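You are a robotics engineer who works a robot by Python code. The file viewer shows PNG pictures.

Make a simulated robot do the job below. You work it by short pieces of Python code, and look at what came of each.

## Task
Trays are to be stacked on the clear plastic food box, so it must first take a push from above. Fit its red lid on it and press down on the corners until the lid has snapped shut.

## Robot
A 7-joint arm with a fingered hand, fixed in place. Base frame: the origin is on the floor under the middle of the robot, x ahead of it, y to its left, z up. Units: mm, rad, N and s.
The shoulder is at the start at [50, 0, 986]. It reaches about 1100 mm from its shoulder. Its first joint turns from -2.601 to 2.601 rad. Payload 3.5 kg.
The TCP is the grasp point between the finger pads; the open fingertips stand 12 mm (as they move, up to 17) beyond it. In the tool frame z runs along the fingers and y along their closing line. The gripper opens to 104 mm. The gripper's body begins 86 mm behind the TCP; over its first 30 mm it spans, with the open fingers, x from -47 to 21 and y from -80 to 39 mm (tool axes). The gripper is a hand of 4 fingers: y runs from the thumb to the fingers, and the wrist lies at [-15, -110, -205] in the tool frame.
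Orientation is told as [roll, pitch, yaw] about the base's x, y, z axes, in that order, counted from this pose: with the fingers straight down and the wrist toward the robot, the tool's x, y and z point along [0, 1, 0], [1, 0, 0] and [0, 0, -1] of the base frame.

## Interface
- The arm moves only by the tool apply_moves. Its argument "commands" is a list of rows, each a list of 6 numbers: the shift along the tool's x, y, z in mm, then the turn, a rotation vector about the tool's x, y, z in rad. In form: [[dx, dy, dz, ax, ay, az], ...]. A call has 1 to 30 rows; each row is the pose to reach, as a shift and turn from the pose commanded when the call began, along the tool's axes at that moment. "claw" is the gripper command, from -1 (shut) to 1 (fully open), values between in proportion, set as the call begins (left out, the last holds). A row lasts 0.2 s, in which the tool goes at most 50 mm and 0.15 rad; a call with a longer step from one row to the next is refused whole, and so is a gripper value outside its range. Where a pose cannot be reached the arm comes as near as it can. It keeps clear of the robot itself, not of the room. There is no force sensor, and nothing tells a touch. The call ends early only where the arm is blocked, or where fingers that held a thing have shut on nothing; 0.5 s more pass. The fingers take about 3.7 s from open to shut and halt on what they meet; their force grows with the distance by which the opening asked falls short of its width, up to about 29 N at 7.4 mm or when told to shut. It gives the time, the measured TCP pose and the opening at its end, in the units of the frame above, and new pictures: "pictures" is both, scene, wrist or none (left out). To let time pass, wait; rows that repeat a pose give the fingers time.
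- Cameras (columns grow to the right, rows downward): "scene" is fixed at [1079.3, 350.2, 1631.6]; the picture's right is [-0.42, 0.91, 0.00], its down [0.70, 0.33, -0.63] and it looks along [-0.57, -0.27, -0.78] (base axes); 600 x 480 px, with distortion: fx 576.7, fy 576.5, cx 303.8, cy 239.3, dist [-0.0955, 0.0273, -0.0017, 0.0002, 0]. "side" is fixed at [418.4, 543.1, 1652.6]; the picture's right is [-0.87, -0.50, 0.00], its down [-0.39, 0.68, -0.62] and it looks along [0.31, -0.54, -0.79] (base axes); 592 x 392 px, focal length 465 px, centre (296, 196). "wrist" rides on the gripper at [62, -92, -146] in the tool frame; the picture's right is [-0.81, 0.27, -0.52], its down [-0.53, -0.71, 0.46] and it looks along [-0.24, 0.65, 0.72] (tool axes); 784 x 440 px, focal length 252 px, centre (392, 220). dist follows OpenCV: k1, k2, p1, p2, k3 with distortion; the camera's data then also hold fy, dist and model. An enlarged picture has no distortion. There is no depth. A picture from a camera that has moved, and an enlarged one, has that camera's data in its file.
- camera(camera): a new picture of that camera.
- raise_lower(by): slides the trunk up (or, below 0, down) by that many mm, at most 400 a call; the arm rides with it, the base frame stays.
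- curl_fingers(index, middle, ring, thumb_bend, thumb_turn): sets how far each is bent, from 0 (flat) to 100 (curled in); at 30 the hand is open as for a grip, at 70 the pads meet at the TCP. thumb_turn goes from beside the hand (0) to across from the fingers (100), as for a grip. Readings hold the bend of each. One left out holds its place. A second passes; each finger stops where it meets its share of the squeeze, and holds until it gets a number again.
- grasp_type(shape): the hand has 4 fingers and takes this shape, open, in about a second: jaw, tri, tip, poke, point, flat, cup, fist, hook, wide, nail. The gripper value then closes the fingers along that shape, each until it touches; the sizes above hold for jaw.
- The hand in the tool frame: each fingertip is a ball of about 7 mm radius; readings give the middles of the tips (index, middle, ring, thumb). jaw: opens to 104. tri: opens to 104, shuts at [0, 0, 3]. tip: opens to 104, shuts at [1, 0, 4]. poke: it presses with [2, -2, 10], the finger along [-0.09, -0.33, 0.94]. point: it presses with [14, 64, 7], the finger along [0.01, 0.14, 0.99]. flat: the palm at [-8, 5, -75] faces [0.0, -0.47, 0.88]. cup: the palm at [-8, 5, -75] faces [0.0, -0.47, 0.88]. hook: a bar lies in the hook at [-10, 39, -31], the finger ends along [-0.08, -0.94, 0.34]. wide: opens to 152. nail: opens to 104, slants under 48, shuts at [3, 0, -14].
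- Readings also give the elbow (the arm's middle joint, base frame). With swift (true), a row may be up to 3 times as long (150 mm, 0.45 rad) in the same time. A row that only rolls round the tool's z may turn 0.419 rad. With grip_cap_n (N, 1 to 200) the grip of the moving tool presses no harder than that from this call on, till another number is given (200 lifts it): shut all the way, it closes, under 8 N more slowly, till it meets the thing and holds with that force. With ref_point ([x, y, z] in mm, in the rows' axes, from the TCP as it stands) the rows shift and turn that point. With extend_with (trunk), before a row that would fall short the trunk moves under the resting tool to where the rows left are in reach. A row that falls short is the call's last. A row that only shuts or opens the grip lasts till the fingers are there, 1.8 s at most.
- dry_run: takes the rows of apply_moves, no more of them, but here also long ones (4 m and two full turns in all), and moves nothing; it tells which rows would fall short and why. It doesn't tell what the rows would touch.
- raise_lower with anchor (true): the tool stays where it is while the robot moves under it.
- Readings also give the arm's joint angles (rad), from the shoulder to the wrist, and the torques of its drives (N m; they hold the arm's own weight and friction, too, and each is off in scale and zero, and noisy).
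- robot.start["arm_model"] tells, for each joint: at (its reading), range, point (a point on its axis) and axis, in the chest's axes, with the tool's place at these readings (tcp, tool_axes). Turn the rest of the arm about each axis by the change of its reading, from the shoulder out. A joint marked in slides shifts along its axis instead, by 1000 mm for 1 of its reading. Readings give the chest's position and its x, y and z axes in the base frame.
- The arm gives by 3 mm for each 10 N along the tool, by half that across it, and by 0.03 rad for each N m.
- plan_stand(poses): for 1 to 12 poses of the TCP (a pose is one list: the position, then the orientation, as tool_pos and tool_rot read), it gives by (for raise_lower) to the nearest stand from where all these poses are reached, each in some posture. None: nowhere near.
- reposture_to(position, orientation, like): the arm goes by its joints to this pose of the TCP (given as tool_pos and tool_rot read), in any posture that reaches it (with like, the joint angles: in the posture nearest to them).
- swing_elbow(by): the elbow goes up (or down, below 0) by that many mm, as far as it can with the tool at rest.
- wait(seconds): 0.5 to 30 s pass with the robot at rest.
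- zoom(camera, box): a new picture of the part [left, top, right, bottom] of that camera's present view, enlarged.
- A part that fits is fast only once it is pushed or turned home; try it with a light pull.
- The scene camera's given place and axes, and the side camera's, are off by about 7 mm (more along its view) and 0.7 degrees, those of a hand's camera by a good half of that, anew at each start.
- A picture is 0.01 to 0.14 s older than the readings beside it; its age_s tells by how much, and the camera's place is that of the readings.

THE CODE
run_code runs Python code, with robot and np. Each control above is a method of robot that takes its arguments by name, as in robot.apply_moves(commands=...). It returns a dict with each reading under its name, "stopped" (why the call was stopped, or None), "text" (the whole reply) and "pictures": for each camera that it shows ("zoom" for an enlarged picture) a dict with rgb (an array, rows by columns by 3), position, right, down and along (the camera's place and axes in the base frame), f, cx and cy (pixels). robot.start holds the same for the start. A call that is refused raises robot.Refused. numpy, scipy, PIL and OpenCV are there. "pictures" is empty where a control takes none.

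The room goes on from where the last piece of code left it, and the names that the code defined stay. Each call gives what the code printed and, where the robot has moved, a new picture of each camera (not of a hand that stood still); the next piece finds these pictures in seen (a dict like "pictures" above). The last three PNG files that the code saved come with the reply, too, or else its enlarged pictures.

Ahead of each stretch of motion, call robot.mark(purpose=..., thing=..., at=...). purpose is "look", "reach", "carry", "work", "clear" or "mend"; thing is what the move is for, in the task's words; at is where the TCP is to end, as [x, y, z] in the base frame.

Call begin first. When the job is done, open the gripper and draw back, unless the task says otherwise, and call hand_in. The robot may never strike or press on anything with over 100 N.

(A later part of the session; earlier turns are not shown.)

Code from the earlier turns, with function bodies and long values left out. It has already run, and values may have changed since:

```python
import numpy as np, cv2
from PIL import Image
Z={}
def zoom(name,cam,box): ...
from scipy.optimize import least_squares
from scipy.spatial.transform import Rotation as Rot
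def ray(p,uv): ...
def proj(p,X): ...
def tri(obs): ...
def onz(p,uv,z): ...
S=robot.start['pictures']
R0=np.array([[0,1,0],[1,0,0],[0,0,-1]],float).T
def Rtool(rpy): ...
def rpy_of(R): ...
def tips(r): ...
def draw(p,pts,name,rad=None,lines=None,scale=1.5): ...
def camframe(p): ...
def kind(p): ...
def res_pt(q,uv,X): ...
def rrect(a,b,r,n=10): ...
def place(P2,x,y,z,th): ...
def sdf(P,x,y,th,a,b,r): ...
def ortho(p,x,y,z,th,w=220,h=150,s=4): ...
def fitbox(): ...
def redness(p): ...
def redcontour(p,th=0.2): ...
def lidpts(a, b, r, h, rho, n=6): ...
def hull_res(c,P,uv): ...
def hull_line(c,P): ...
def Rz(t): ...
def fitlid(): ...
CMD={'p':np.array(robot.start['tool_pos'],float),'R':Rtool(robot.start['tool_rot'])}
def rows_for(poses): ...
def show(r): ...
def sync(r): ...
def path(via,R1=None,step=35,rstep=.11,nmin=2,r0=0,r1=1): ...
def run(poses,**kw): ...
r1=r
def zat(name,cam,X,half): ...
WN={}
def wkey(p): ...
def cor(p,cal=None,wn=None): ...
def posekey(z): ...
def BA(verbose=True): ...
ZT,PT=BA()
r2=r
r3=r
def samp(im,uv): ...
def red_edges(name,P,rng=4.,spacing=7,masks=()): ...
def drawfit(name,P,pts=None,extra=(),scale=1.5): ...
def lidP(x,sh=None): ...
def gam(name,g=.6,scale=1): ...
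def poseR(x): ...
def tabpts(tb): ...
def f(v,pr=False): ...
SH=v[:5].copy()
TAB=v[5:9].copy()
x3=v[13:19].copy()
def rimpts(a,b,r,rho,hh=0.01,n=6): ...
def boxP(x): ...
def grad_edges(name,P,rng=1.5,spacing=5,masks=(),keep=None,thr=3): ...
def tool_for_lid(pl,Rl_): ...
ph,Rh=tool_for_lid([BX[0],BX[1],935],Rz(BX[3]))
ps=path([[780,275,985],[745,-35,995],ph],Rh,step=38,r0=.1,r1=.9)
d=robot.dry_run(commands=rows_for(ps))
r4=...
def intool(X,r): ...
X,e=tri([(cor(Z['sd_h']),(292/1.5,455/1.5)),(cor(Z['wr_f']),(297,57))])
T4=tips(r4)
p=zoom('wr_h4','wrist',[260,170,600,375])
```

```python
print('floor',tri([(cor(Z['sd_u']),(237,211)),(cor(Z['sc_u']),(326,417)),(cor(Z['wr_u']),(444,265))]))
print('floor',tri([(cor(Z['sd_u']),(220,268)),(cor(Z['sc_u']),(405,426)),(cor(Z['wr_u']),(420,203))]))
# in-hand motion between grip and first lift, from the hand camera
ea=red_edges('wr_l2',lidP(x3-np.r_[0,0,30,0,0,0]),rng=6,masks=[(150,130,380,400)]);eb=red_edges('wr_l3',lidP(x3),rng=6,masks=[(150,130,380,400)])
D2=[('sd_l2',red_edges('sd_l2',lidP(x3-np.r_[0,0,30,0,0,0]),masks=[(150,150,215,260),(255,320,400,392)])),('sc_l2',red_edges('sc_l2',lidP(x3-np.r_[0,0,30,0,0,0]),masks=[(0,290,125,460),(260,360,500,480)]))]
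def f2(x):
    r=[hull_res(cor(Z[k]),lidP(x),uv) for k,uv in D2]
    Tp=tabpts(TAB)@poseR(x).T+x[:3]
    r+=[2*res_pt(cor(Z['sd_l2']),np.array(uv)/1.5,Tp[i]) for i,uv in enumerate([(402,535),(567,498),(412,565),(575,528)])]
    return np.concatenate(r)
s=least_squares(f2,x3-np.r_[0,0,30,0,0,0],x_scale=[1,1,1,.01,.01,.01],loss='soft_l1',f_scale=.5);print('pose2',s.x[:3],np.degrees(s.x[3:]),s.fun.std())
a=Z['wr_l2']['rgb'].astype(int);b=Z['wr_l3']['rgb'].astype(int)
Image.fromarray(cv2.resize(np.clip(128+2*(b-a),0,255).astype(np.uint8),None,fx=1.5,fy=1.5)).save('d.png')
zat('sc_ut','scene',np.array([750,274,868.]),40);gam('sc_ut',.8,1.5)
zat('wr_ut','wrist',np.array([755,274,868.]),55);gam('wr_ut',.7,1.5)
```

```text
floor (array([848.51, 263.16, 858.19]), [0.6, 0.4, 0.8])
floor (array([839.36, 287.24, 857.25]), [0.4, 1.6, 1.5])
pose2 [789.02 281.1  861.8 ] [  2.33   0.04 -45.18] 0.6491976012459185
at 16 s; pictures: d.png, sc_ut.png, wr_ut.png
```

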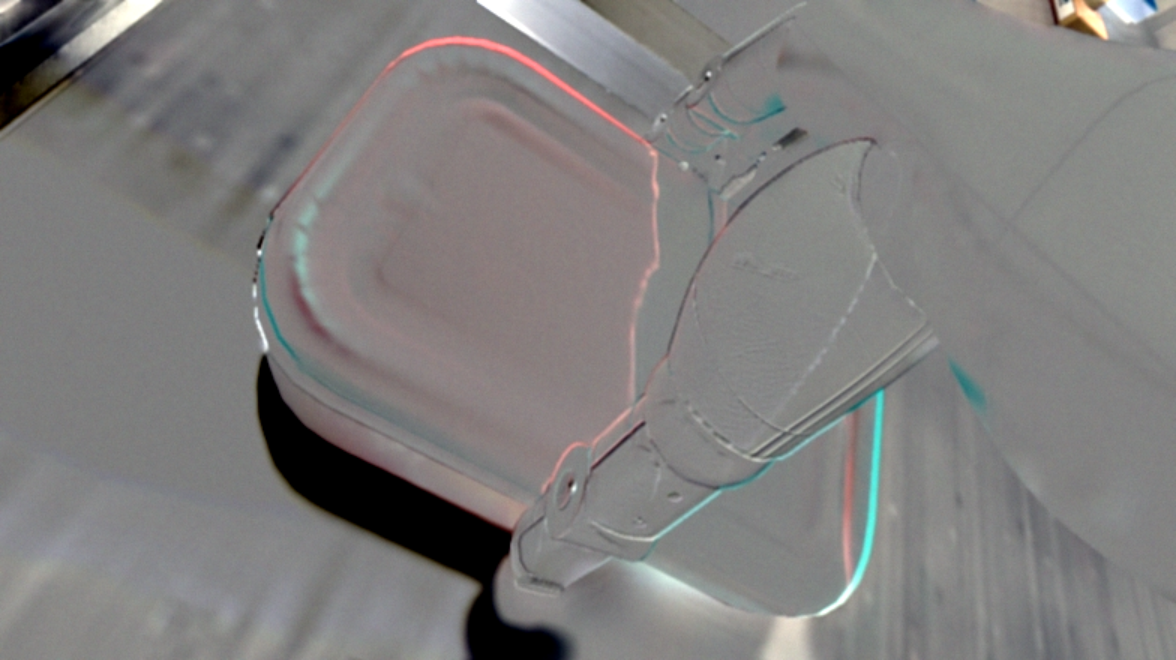

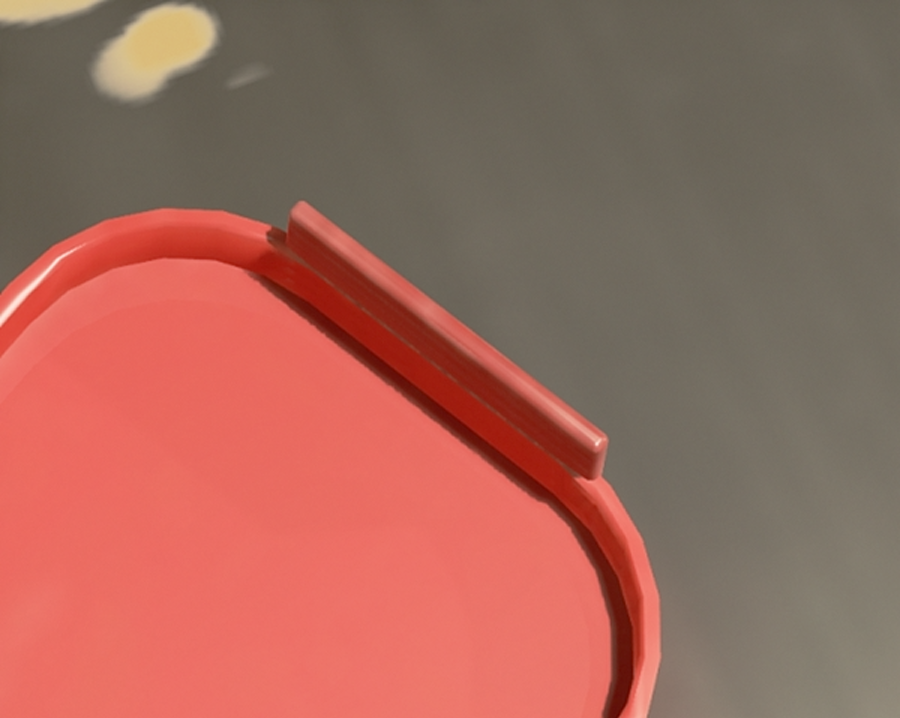

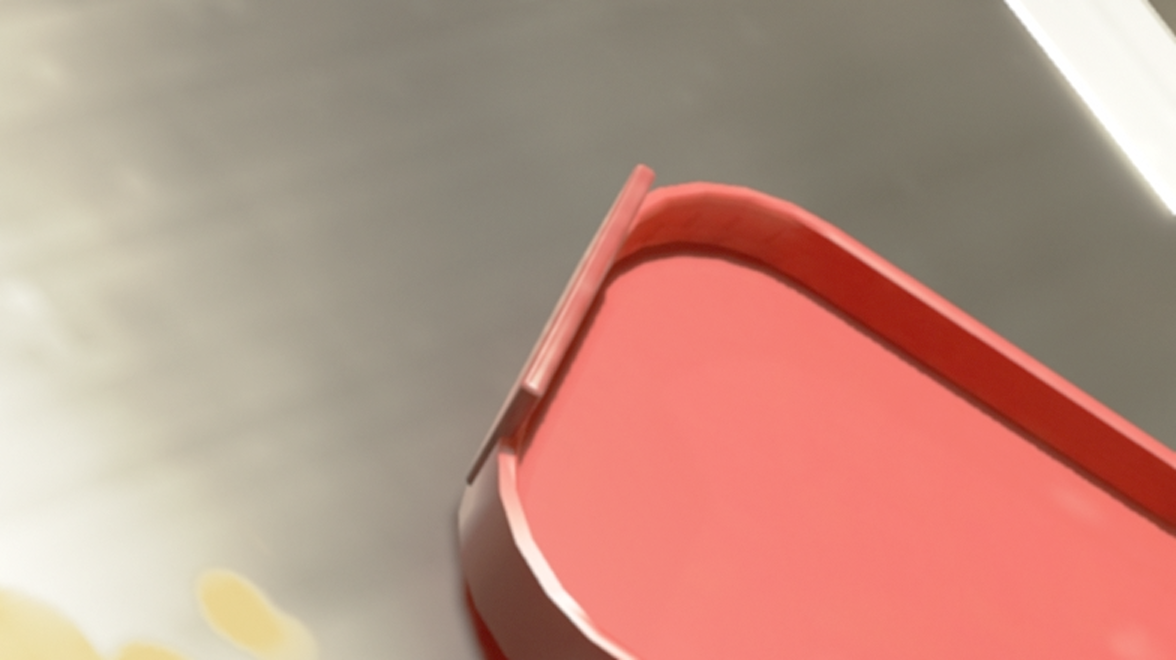

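```python
AM=robot.start['arm_model']
def FK(q,chest=np.array([0,.6,1153.8])):
    T=np.eye(4);Ts=[]
    for i in range(7):
        a=np.array(AM['axis'][i]);a=a/np.linalg.norm(a);pt=np.array(AM['point'][i]);d=q[i]-AM['at'][i];M=np.eye(4)
        if AM['slides'][i]: M[:3,3]=a*d*1000
        else: M[:3,:3]=Rot.from_rotvec(a*d).as_matrix();M[:3,3]=pt-M[:3,:3]@pt
        T=T@M;Ts.append(T)
    return T[:3,:3]@AM['tcp']+T[:3,3]+chest,T[:3,:3]@np.array(AM['tool_axes']).T
def IK(p,R,q0):
    ex=lambda v:np.r_[v[0],v[1],v[2],v[2],v[3:]]
    def f(v):
        pp,RR=FK(ex(v));return np.r_[(pp-p)/200,Rot.from_matrix(RR.T@R).as_rotvec()]
    return ex(least_squares(f,np.r_[q0[:3],q0[4:]]).x)
def Rflip(Phi,psi):
    h=np.array([np.cos(psi),np.sin(psi),0]);up=np.array([0,0,1.])
    z=np.sin(Phi)*h-np.cos(Phi)*up;y=-np.cos(Phi)*h-np.sin(Phi)*up
    return np.c_[np.cross(y,z),y,z]
rad=np.radians
yaw_i=rad(-15.9);Ri=Rtool([0,0,yaw_i]);pi_=np.array([749.8,273.8,871.5])+Ri@[3,0,0]
psi=rad(-22);hh=np.array([np.cos(psi),np.sin(psi),0]);Phi=rad(130);Rf=Rflip(Phi,psi)
# lid points in tool frame while pinched
Lp=np.vstack([lidpts(*SH),tabpts(TAB)]);LT=np.c_[Lp[:,1]-3,Lp[:,0]+83,Lp[:,2]+3]
Cfin=np.array([775,280,ZT]);Pfar=Cfin+84*hh
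pf=Pfar-Rf@[-3,167,-6]
ax=np.array([0,.6,.8])
def Rmid(s,sp):
    yaw=yaw_i+(psi-yaw_i)*sp
    pitch=sp*(Phi-rad(90)-np.arctan2(.6,.8)+np.arctan2(.8,.6))
    return Rz(yaw)@Rot.from_euler('y',-pitch).as_matrix()@R0@Rot.from_rotvec(-ax*np.pi*s).as_matrix()
print('check',Rot.from_matrix(Rmid(1,1).T@Rf).magnitude(),pf)
sm=lambda u:(lambda v:3*v*v-2*v**3)(np.clip(u,0,1))
def flip_path(p0,p1,n=30):
    out=[]
    for k in range(1,n+1):
        u=k/n;s=.7*u+.3*sm(u)
        p=p0+(p1-p0)*sm(u);p[2]=p0[2]+(p1[2]-p0[2])*np.sin(min(u/.8,1)*np.pi/2)
        out.append((p,Rmid(s,s)))
    return out
FP=flip_path(pi_+[0,0,25],pf+[0,0,22])
q=IK(pi_,Ri,np.array([-.4,1.46,.13,.13,-.4,-.9,.8]));print(q)
Rprev=Ri
for p,R in FP:
    q=IK(p,R,q);W=LT@R.T+p
    print(p,q,'lidmin',round(W[:,2].min()-ZT),'x+y',round((W[:,0]+W[:,1]).max()),'wrist',(p+R@[-15,-110,-205]).round(),'cam z',round((p+R@[62,-94,-146])[2]-ZT),round(Rot.from_matrix(Rprev.T@R).magnitude(),3));Rprev=R
d=robot.dry_run(commands=rows_for([(pi_+[0,0,50],Ri),(pi_,Ri)]+FP[1::2]));print(d['text'])
print('door edge',[onz(cor(S['scene']),uv,852) for uv in((368,210),(527,478))])
print('counter',tri([(cor(S['side']),(44,154)),(cor(S['wrist']),(455,114))]))
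```

```text
check 1.7864714945759398e-16 [756.49 284.24 984.56]
[-0.46  1.45  0.13  0.13 -0.5  -1.01  0.91]
[750.64 276.71 903.7 ] [-0.47  1.5   0.13  0.13 -0.51 -1.04  0.83] lidmin 30 x+y 1192 wrist [ 638.  296. 1107.] cam z 192 0.078
[750.7  276.78 910.87] [-0.48  1.51  0.13  0.13 -0.54 -1.03  0.77] lidmin 36 x+y 1202 wrist [ 634.  301. 1111.] cam z 193 0.084
[750.79 276.9  917.97] [-0.49  1.51  0.13  0.13 -0.57 -1.03  0.7 ] lidmin 41 x+y 1211 wrist [ 631.  306. 1116.] cam z 193 0.09
[750.91 277.05 924.99] [-0.5   1.52  0.13  0.13 -0.6  -1.02  0.64] lidmin 45 x+y 1220 wrist [ 627.  311. 1119.] cam z 193 0.095
[751.06 277.24 931.88] [-0.51  1.52  0.13  0.13 -0.64 -1.02  0.56] lidmin 50 x+y 1228 wrist [ 622.  317. 1122.] cam z 192 0.1
[751.23 277.47 938.62] [-0.52  1.53  0.13  0.13 -0.67 -1.01  0.49] lidmin 54 x+y 1236 wrist [ 618.  323. 1124.] cam z 190 0.104
[751.43 277.73 945.18] [-0.53  1.53  0.13  0.13 -0.71 -1.01  0.42] lidmin 57 x+y 1243 wrist [ 613.  330. 1126.] cam z 187 0.108
[751.65 278.01 951.53] [-0.54  1.53  0.13  0.13 -0.75 -1.    0.34] lidmin 61 x+y 1251 wrist [ 608.  336. 1126.] cam z 184 0.112
[751.89 278.32 957.65] [-0.56  1.53  0.13  0.13 -0.8  -1.    0.26] lidmin 64 x+y 1257 wrist [ 603.  343. 1125.] cam z 180 0.115
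[752.14 278.64 963.5 ] [-0.57  1.52  0.13  0.13 -0.85 -0.99  0.19] lidmin 67 x+y 1262 wrist [ 598.  350. 1123.] cam z 175 0.117
[752.41 278.99 969.07] [-0.58  1.52  0.12  0.12 -0.89 -0.99  0.11] lidmin 67 x+y 1264 wrist [ 593.  356. 1121.] cam z 171 0.12
[752.69 279.35 974.32] [-0.59  1.51  0.12  0.12 -0.94 -0.98  0.03] lidmin 64 x+y 1265 wrist [ 588.  363. 1117.] cam z 166 0.121
[752.97 279.71 979.25] [-0.61  1.51  0.12  0.12 -1.   -0.98 -0.05] lidmin 61 x+y 1264 wrist [ 583.  369. 1112.] cam z 161 0.123
[753.26 280.09 983.82] [-0.62  1.5   0.12  0.12 -1.05 -0.98 -0.12] lidmin 57 x+y 1268 wrist [ 578.  374. 1106.] cam z 157 0.124
[753.56 280.46 988.01] [-0.63  1.49  0.12  0.12 -1.1  -0.98 -0.2 ] lidmin 52 x+y 1270 wrist [ 574.  379. 1099.] cam z 152 0.124
[753.85 280.84 991.81] [-0.64  1.47  0.12  0.12 -1.16 -0.98 -0.27] lidmin 47 x+y 1269 wrist [ 570.  384. 1091.] cam z 148 0.125
[754.14 281.21 995.21] [-0.65  1.46  0.12  0.12 -1.21 -0.98 -0.35] lidmin 42 x+y 1267 wrist [ 566.  387. 1082.] cam z 145 0.124
[754.43 281.58 998.18] [-0.65  1.45  0.12  0.12 -1.26 -0.98 -0.42] lidmin 38 x+y 1263 wrist [ 562.  391. 1073.] cam z 141 0.124
[ 754.7   281.94 1000.72] [-0.66  1.43  0.12  0.12 -1.32 -0.99 -0.5 ] lidmin 33 x+y 1258 wrist [ 559.  393. 1063.] cam z 139 0.122
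[ 754.97  282.28 1002.81] [-0.66  1.41  0.12  0.12 -1.37 -0.99 -0.57] lidmin 28 x+y 1253 wrist [ 557.  395. 1053.] cam z 137 0.121
[ 755.22  282.61 1004.45] [-0.67  1.4   0.13  0.13 -1.42 -1.   -0.64] lidmin 24 x+y 1246 wrist [ 555.  396. 1042.] cam z 135 0.119
[ 755.46  282.92 1005.62] [-0.67  1.38  0.13  0.13 -1.47 -1.01 -0.71] lidmin 21 x+y 1238 wrist [ 553.  396. 1032.] cam z 133 0.116
[ 755.68  283.2  1006.32] [-0.67  1.37  0.13  0.13 -1.52 -1.01 -0.78] lidmin 18 x+y 1230 wrist [ 552.  396. 1021.] cam z 132 0.113
[ 755.88  283.46 1006.56] [-0.67  1.35  0.13  0.13 -1.57 -1.02 -0.84] lidmin 15 x+y 1222 wrist [ 551.  395. 1010.] cam z 131 0.11
[ 756.06  283.68 1006.56] [-0.67  1.33  0.13  0.13 -1.62 -1.03 -0.91] lidmin 13 x+y 1213 wrist [ 551.  394. 1000.] cam z 131 0.106
[ 756.21  283.87 1006.56] [-0.67  1.32  0.13  0.13 -1.66 -1.04 -0.97] lidmin 12 x+y 1203 wrist [550. 392. 990.] cam z 130 0.102
[ 756.33  284.03 1006.56] [-0.66  1.3   0.13  0.13 -1.7  -1.05 -1.03] lidmin 13 x+y 1194 wrist [550. 390. 981.] cam z 131 0.097
[ 756.42  284.15 1006.56] [-0.66  1.29  0.13  0.13 -1.74 -1.06 -1.09] lidmin 15 x+y 1184 wrist [550. 388. 973.] cam z 131 0.092
[ 756.47  284.22 1006.56] [-0.66  1.28  0.13  0.13 -1.77 -1.07 -1.15] lidmin 18 x+y 1175 wrist [551. 386. 966.] cam z 131 0.086
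[ 756.49  284.24 1006.56] [-0.65  1.27  0.13  0.13 -1.8  -1.08 -1.2 ] lidmin 22 x+y 1166 wrist [551. 383. 959.] cam z 132 0.08
every row is in reach
fingertips at the last pose, as now bent (base frame): [[763.0, 275.0, 1001.0], [765.0, 292.0, 1005.0], [771.0, 307.0, 999.0], [750.0, 287.0, 1018.0]]
door edge [array([377.41, 169.86, 852.  ]), array([745.46, 535.45, 852.  ])]
counter (array([1274.79,  209.21,  896.43]), [3.6, 3.6])
at 16 s; pictures: scene, wrist, side
```

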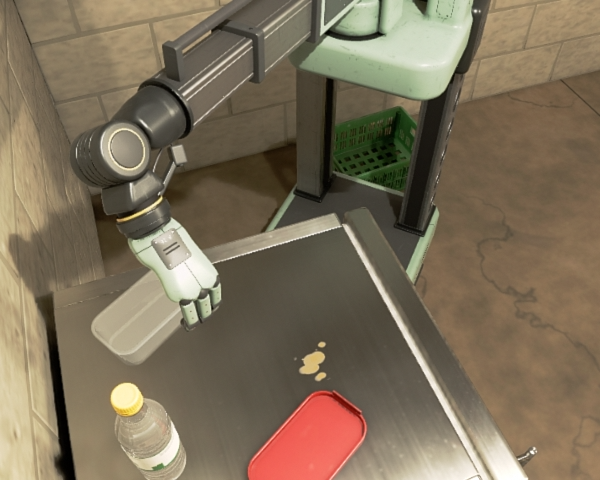

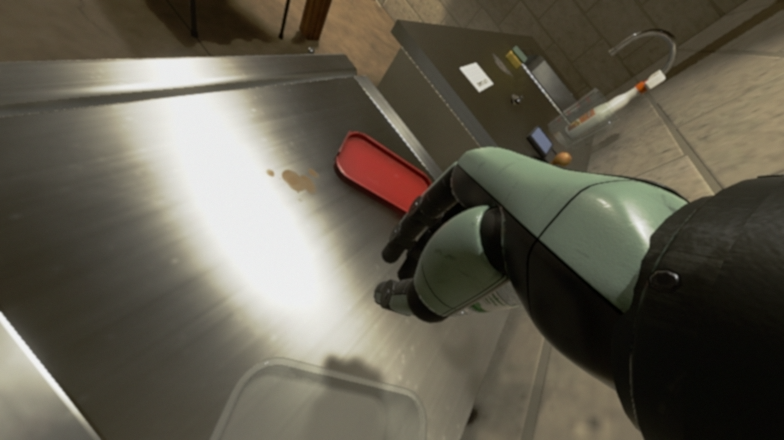

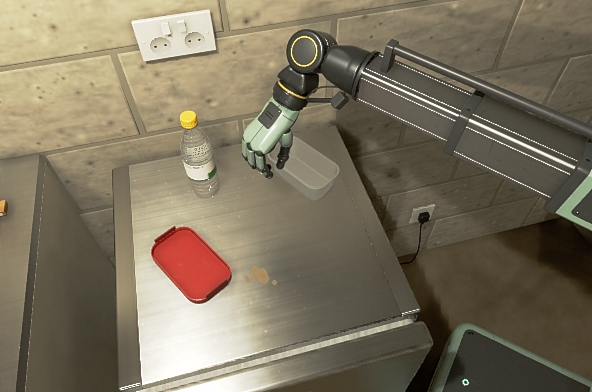

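```python
robot.mark(purpose='mend',thing='red lid',at=[float(v) for v in pi_])
r=robot.grasp_type(shape='tri');show(r);sync(r)
ps=path([[750,255,990],pi_+[0,0,27]],Ri,step=36,rstep=.135,r1=.92)
r=run(ps,claw=-0.4);r5=r;T5=tips(r5)
xu=np.r_[831.0,250.7,ZT+SH[3],np.pi,0,yaw_i]
def tablines(x):
    Tp=tabpts(TAB)@poseR(x).T+x[:3];return [Tp[[0,1,3,2,0]],Tp[[4,5,7,6,4]]]
def now(cam):
    p=robot.camera(camera=cam)['pictures'][cam];seen[cam]=p;return p
now('wrist')
for nm,cam,hf in(('sc_p5','scene',60),('sd_p5','side',55),('wr_p5','wrist',150)):
    p=zat(nm,cam,pi_+[10,0,15],hf);draw(cor(p),T5,nm,7,lines=tablines(xu))
```

```text
t 16.9 stopped None pos [756.8, 55.7, 990.6] rot [-0.022, 0.032, 1.189] w 98.6 | cmd [756.6  56.1 990.7] [-0.022, 0.032, 1.189]
  bend [34.0, 34.0, 94.0, 32.0, 100.0] tips [[8.2, 53.8, 4.9], [-9.9, 53.7, 6.0], [-24.7, -8.3, -53.0], [-0.2, -56.9, 1.3]]
  q [0.066, 1.635, 0.14, 0.14, 0.578, -1.428, -1.286] tau [1.24, 21.98, 5.13, 0.94, 0.45, -0.03, -0.38] chest [-0.7, 0.5, 1153.8]
t 20.6 stopped None pos [749.1, 277.8, 895.8] rot [0.0, 0.003, -0.28] w 31.6 | cmd [750.62 276.69 898.5 ] [0.0, 0.0, -0.2775]
  bend [58.0, 58.0, 95.0, 58.0, 100.0] tips [[9.1, 22.7, 3.2], [-8.7, 23.1, 4.6], [-24.8, -7.3, -55.1], [-0.4, -23.8, 2.7]]
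  q [-0.461, 1.492, 0.131, 0.131, -0.487, -1.044, 0.894] tau [1.22, 21.18, -0.39, -3.14, -0.61, 0.41, -0.42] chest [0.9, 0.6, 1154.6]
at 21 s; pictures: scene, wrist, side, sc_p5.png, sd_p5.png, wr_p5.png
```

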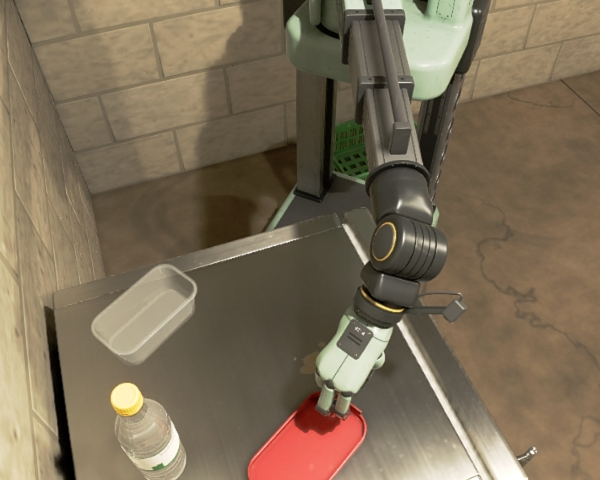

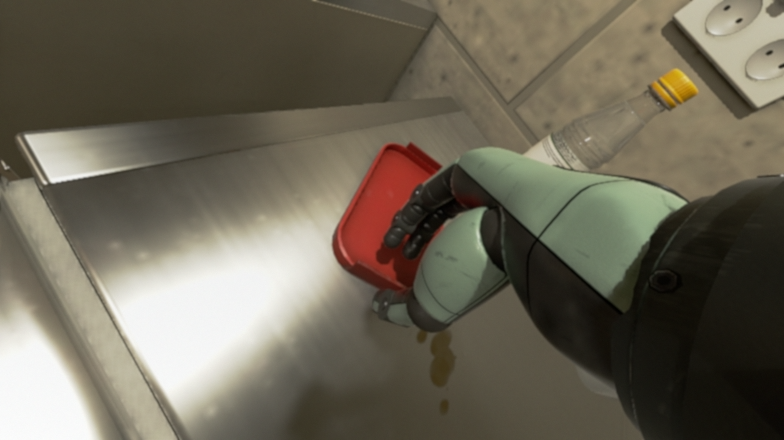

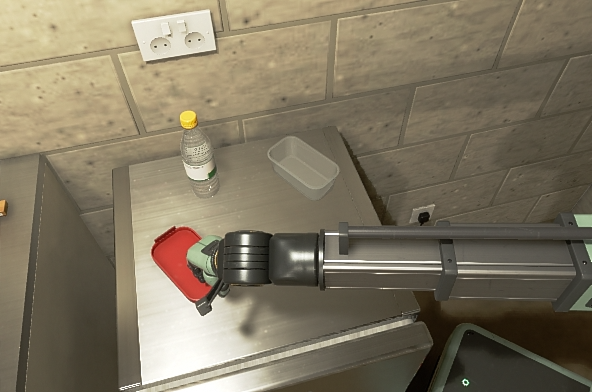

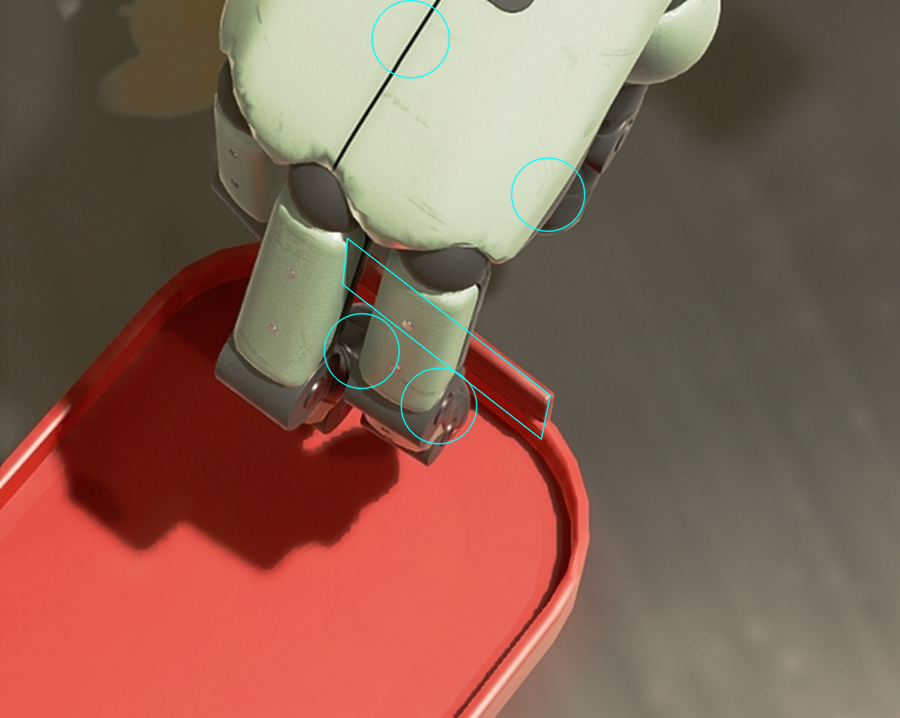

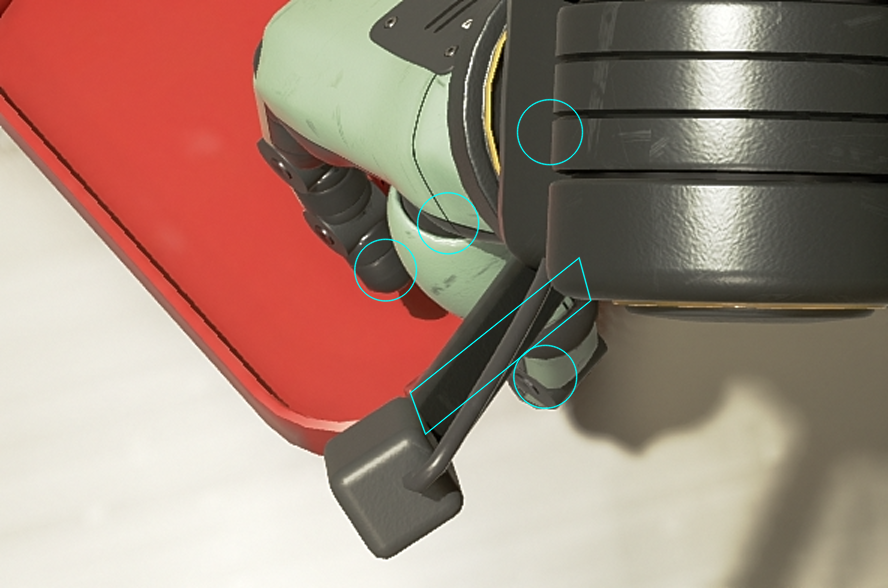

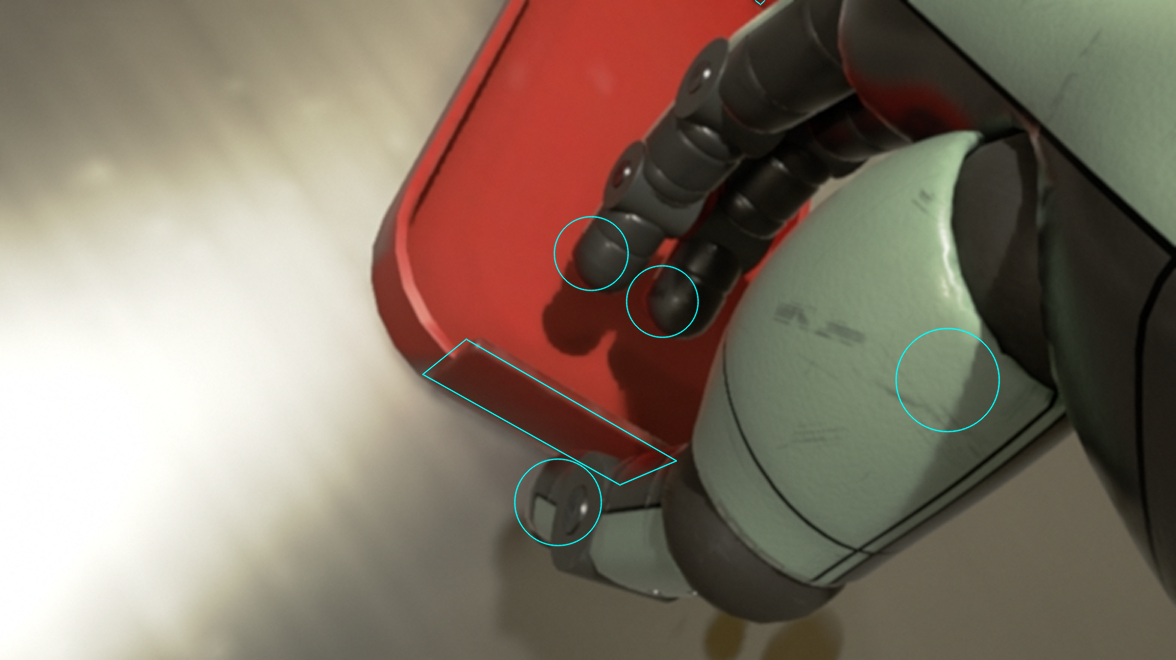

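```python
def camoff(name,r): return Rtool(r['tool_rot']).T@(Z[name]['position']-np.array(r['tool_pos']))
print([camoff(n,rr) for n,rr in(('wr_f',robot.start),('wr_l1',r1),('wr_l2',r2),('wr_l3',r3),('wr_u',r4),('wr_p5',r5))])
pi_=np.array([749.8,273.8,871.3])
CMD['p']=CMD['p']+[-1.0,0.6,-1.5]
r=run(path([pi_],Ri,step=12))
r=run([(pi_,Ri)],claw=-1,grip_cap_n=20);r6=r;T6=tips(r6)
now('wrist')
for nm,cam,hf in(('sc_p6','scene',80),('wr_p6','wrist',150)):
    p=zat(nm,cam,pi_+[20,0,5],hf);draw(cor(p),T6,nm,7,lines=tablines(xu))
```

```text
[array([  61.45,  -95.35, -145.23]), array([  63.27,  -94.03, -145.93]), array([  61.42,  -94.6 , -146.65]), array([  62.78,  -92.96, -145.71]), array([  64.12,  -94.69, -144.79]), array([  59.99,  -93.23, -146.62])]
t 21.8 stopped None pos [749.5, 273.3, 870.7] rot [0.0, 0.003, -0.28] w 31.6 | cmd [749.8 273.8 871.3] [0.0, 0.0, -0.2775]
  bend [58.0, 58.0, 95.0, 58.0, 100.0] tips [[9.1, 22.7, 3.2], [-8.7, 23.1, 4.6], [-24.8, -7.3, -55.1], [-0.4, -23.8, 2.7]]
  q [-0.456, 1.454, 0.131, 0.131, -0.494, -1.007, 0.908] tau [1.58, 20.96, -1.03, -3.89, -0.62, 0.39, -0.4] chest [0.9, 0.6, 1154.6]
t 23.6 stopped None pos [749.6, 273.3, 870.8] rot [0.0, 0.003, -0.28] w 0.5 | cmd [749.8 273.8 871.3] [0.0, 0.0, -0.2775]
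  bend [70.0, 71.0, 97.0, 68.0, 100.0] tips [[8.6, 3.5, 3.6], [-8.9, 4.9, 3.3], [-25.1, -6.7, -57.7], [0.3, -9.1, 2.4]]
  q [-0.456, 1.454, 0.131, 0.131, -0.494, -1.007, 0.908] tau [1.39, 21.34, -1.66, -4.18, -0.71, 0.37, -0.37] chest [0.9, 0.6, 1154.6]
at 24 s; pictures: scene, wrist, side, sc_p6.png, wr_p6.png
```

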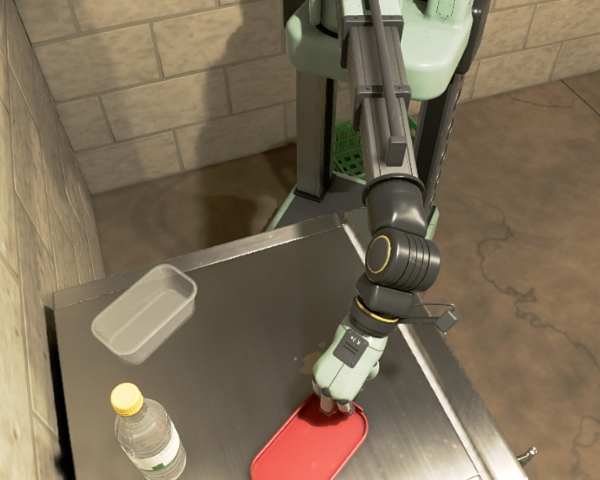

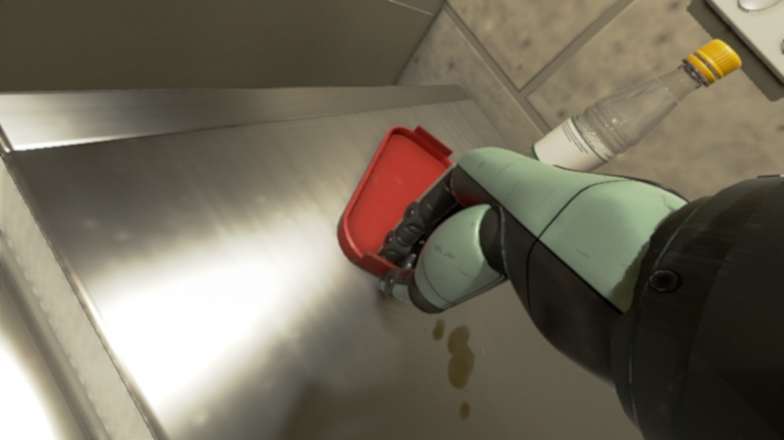

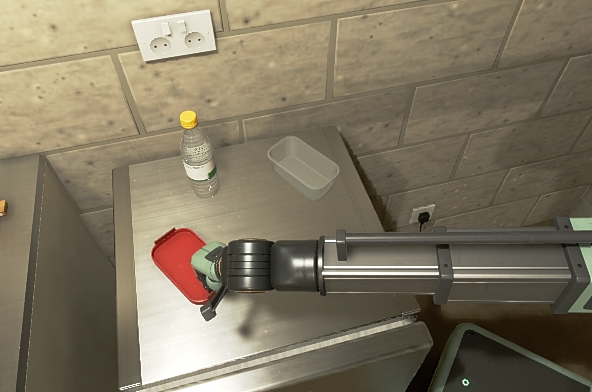

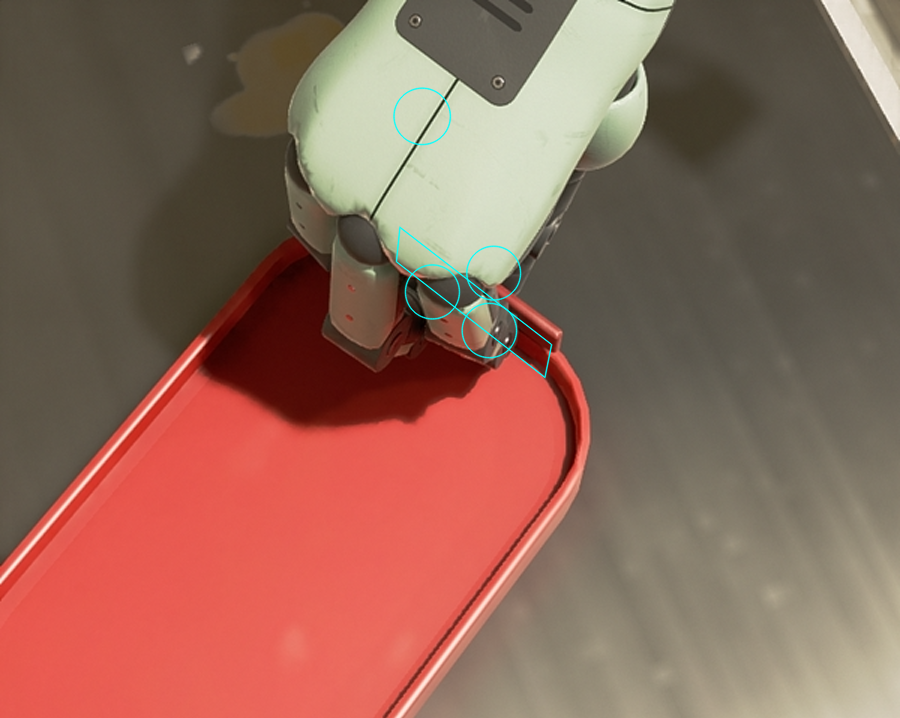

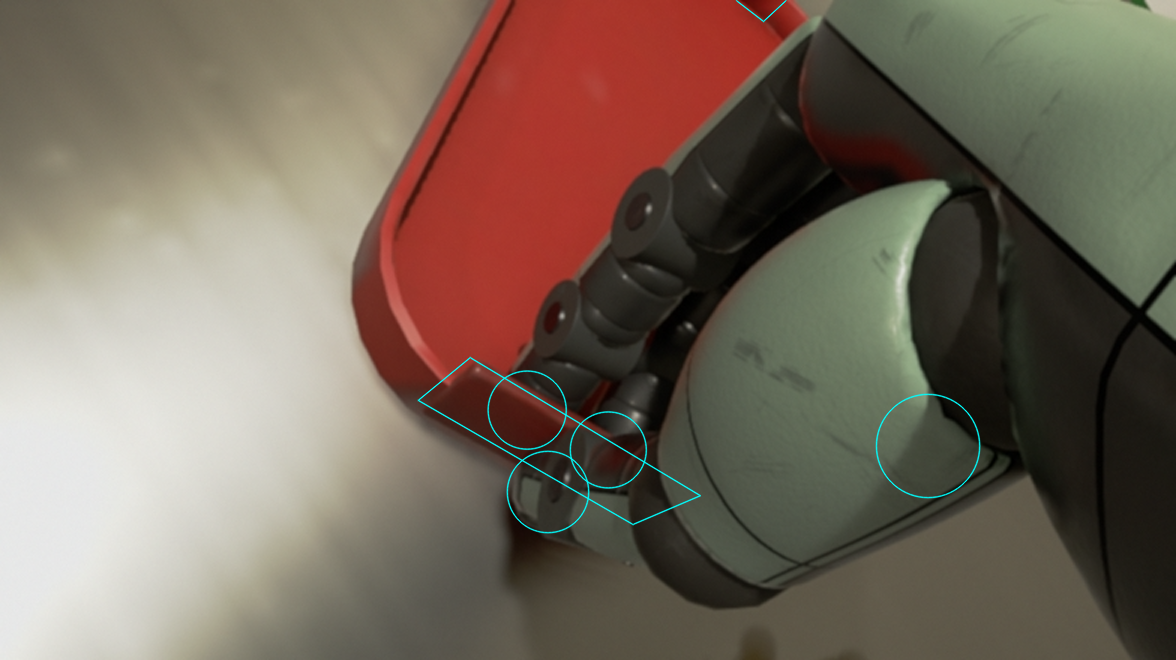

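```python
r=run(path([pi_+[0,0,25]],step=10));r7=r
now('wrist')
zoom('wr_p7','wrist',[235,110,585,307]);zat('sc_p7','scene',np.array([825,253,890.]),85);zat('sd_p7','side',np.array([825,253,890.]),70)
for k in('sc_p7','sd_p7','wr_p7'):gam(k,.9,1.5)
```

```text
t 24.8 stopped None pos [751.0, 273.4, 895.5] rot [0.0, 0.003, -0.28] w 0.0 | cmd [749.8 273.8 896.3] [0.0, 0.0, -0.2775]
  bend [70.0, 71.0, 100.0, 68.0, 100.0] tips [[10.0, 1.7, 4.4], [-9.2, 5.3, 4.2], [-25.5, -4.8, -65.2], [0.3, -9.1, 2.4]]
  q [-0.454, 1.491, 0.129, 0.129, -0.483, -1.038, 0.887] tau [1.35, 22.17, 0.06, -2.94, -0.6, 0.26, -0.41] chest [0.9, 0.6, 1154.6]
wr_p7 (440, 784, 3) {'position': array([ 679.5,  357.8, 1041.9]), 'right': array([ 0.04, -0.86,  0.52]), 'down': array([-0.84, -0.31, -0.45]), 'along': array([ 0.55, -0.41, -0.73]), 'f': 561.9, 'cx': 351.8, 'cy': 245.7, 'age_s': 0.1}
at 25 s; pictures: scene, wrist, side, sc_p7.png, sd_p7.png, wr_p7.png
```

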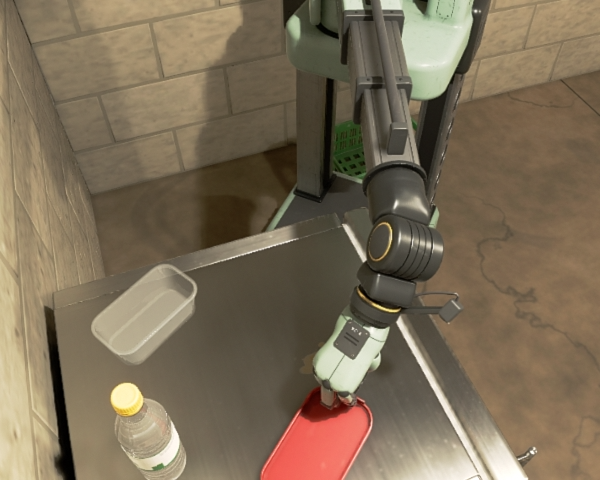

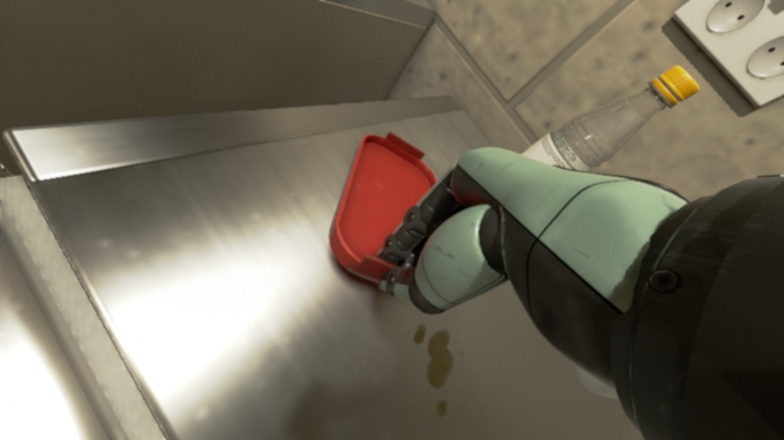

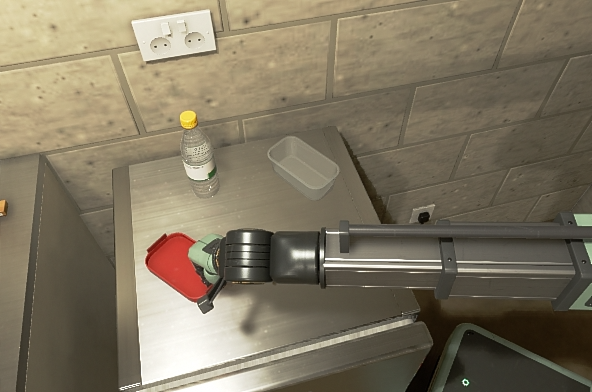

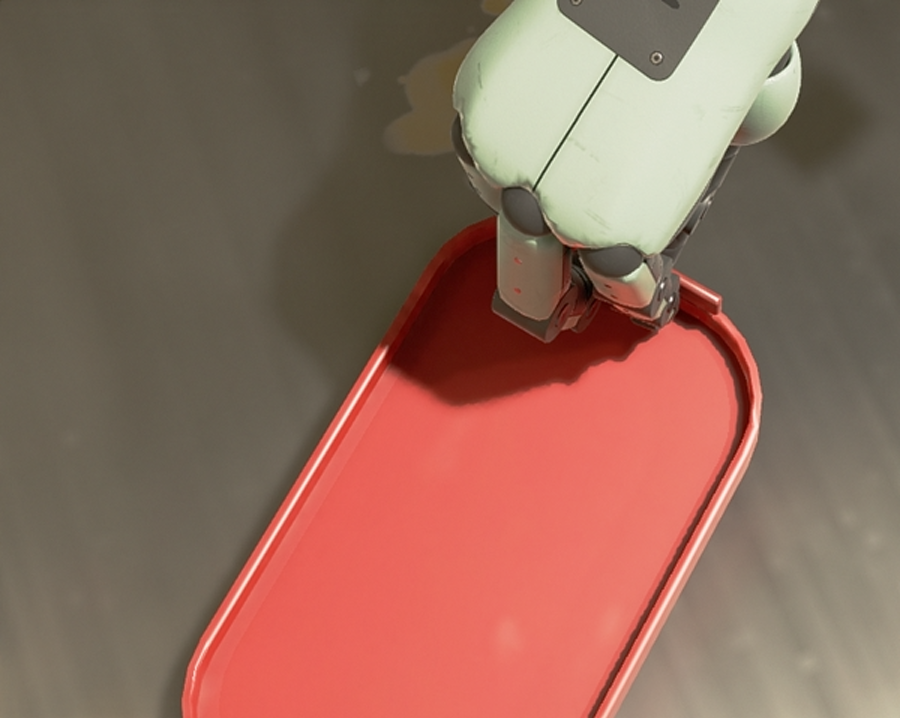

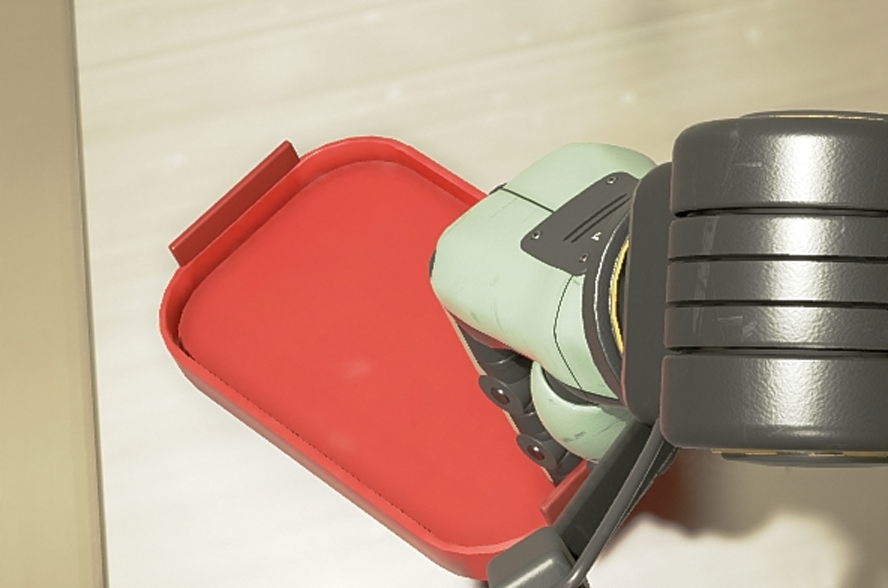

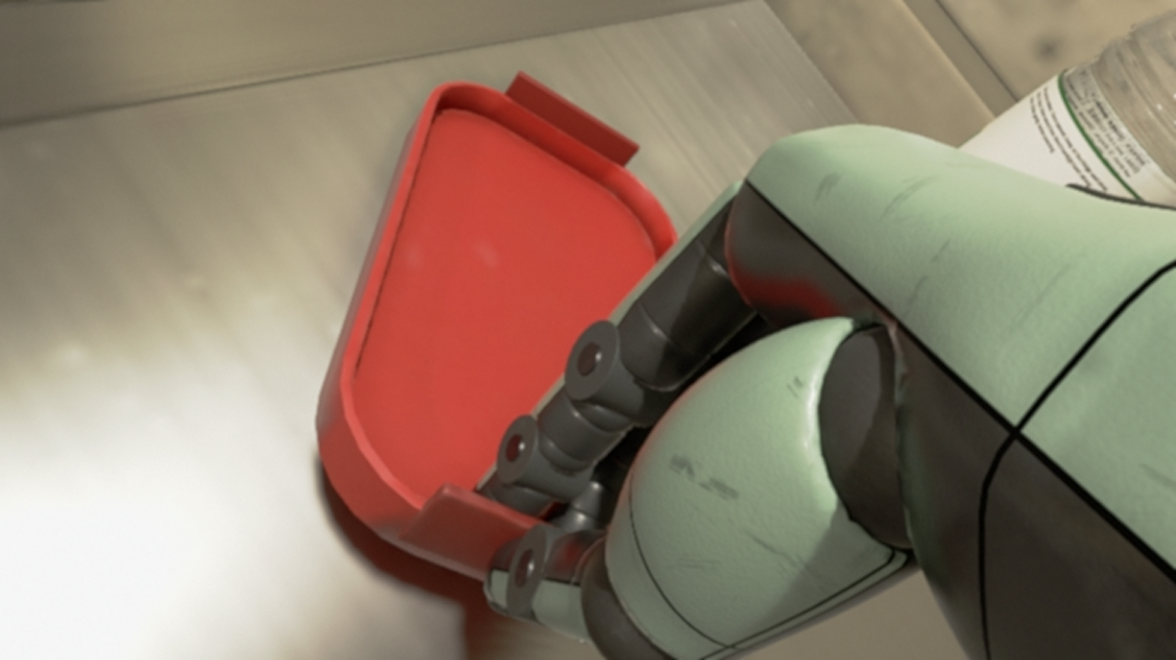

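```python
def fitpose(x0,names,pts=(),masks={},rngs=(8,4,3),manual=(),show_=True,wnu=True):
    x=np.array(x0,float);TP=tabpts(TAB)
    wk=[wkey(Z[k]) for k in list(names)+[p[0] for p in pts]+[m[0] for m in manual] if kind(Z[k])=='wrist']
    sg=np.array([1,1,1,.002,.002,.002])
    def mk(E):
        def f(v):
            wn=dict(WN)
            for k in wk: wn[k]=v[6:]
            x=v[:6];P=lidP(x);Tp=TP@poseR(x).T+x[:3]
            r=[v[6:]/sg]+[hull_res(cor(Z[k],None,wn),P,uv) for k,uv in list(E.items())+list(manual) if len(uv)]
            r+=[2*res_pt(cor(Z[k],None,wn),np.array(uv),Tp[i]) for k,i,uv in pts]
            return np.concatenate(r)
        return f
    v=np.r_[x,np.zeros(6)];xs=[1,1,1,.01,.01,.01]*2
    if len(pts)>=4: v=least_squares(mk({}),v,x_scale=xs).x
    for rg in rngs:
        E={k:red_edges(k,lidP(v[:6]),rng=rg,masks=masks.get(k,())) for k in names}
        s=least_squares(mk(E),v,x_scale=xs,loss='cauchy',f_scale=.6);v=s.x
    for k in wk: WN[k]=v[6:].copy()
    x=v[:6];print('lid',x[:3],np.degrees(x[3:]),'med res',np.median(np.abs(s.fun)).round(2),'wn',v[6:9],np.degrees(v[9:]),{k:len(e) for k,e in E.items()})
    if show_:
        for k in names: drawfit(k,lidP(x),E[k],tablines(x))
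    return x
s=1/1.5
pts=[('sd_p7',7,(168*s,247*s)),('sd_p7',6,(287*s,140*s)),('wr_p7',7,(520*s,71*s)),('wr_p7',6,(639*s,147*s)),('sc_p7',3,(722*s,297*s)),('wr_p7',3,(442*s,487*s)),('sd_p7',3,(543*s,511*s))]
x7=fitpose(xu+np.r_[0,10,20,0,0,.2],['sc_p7','sd_p7','wr_p7'],pts)
W=Lp@poseR(x7).T+x7[:3];print('lowest',W[W[:,2].argmin()]-[0,0,ZT])
print('tips in lid frame',(tips(r7)-x7[:3])@poseR(x7))
```

```text
lid [829.4  263.32 881.19] [179.67   8.28  -7.53] med res 0.41 wn [-0.56  0.05 -3.47] [0.01 0.03 0.01] {'sc_p7': 100, 'sd_p7': 66, 'wr_p7': 41}
lowest [912.15 272.32   0.49]
tips in lid frame [[-76.53  -9.36   1.07]
 [-75.85  10.16   0.89]
 [-97.91  25.2  -65.98]
 [-88.81  -1.37   0.84]]
at 25 s; pictures: sc_p7.png, sd_p7.png, wr_p7.png
```

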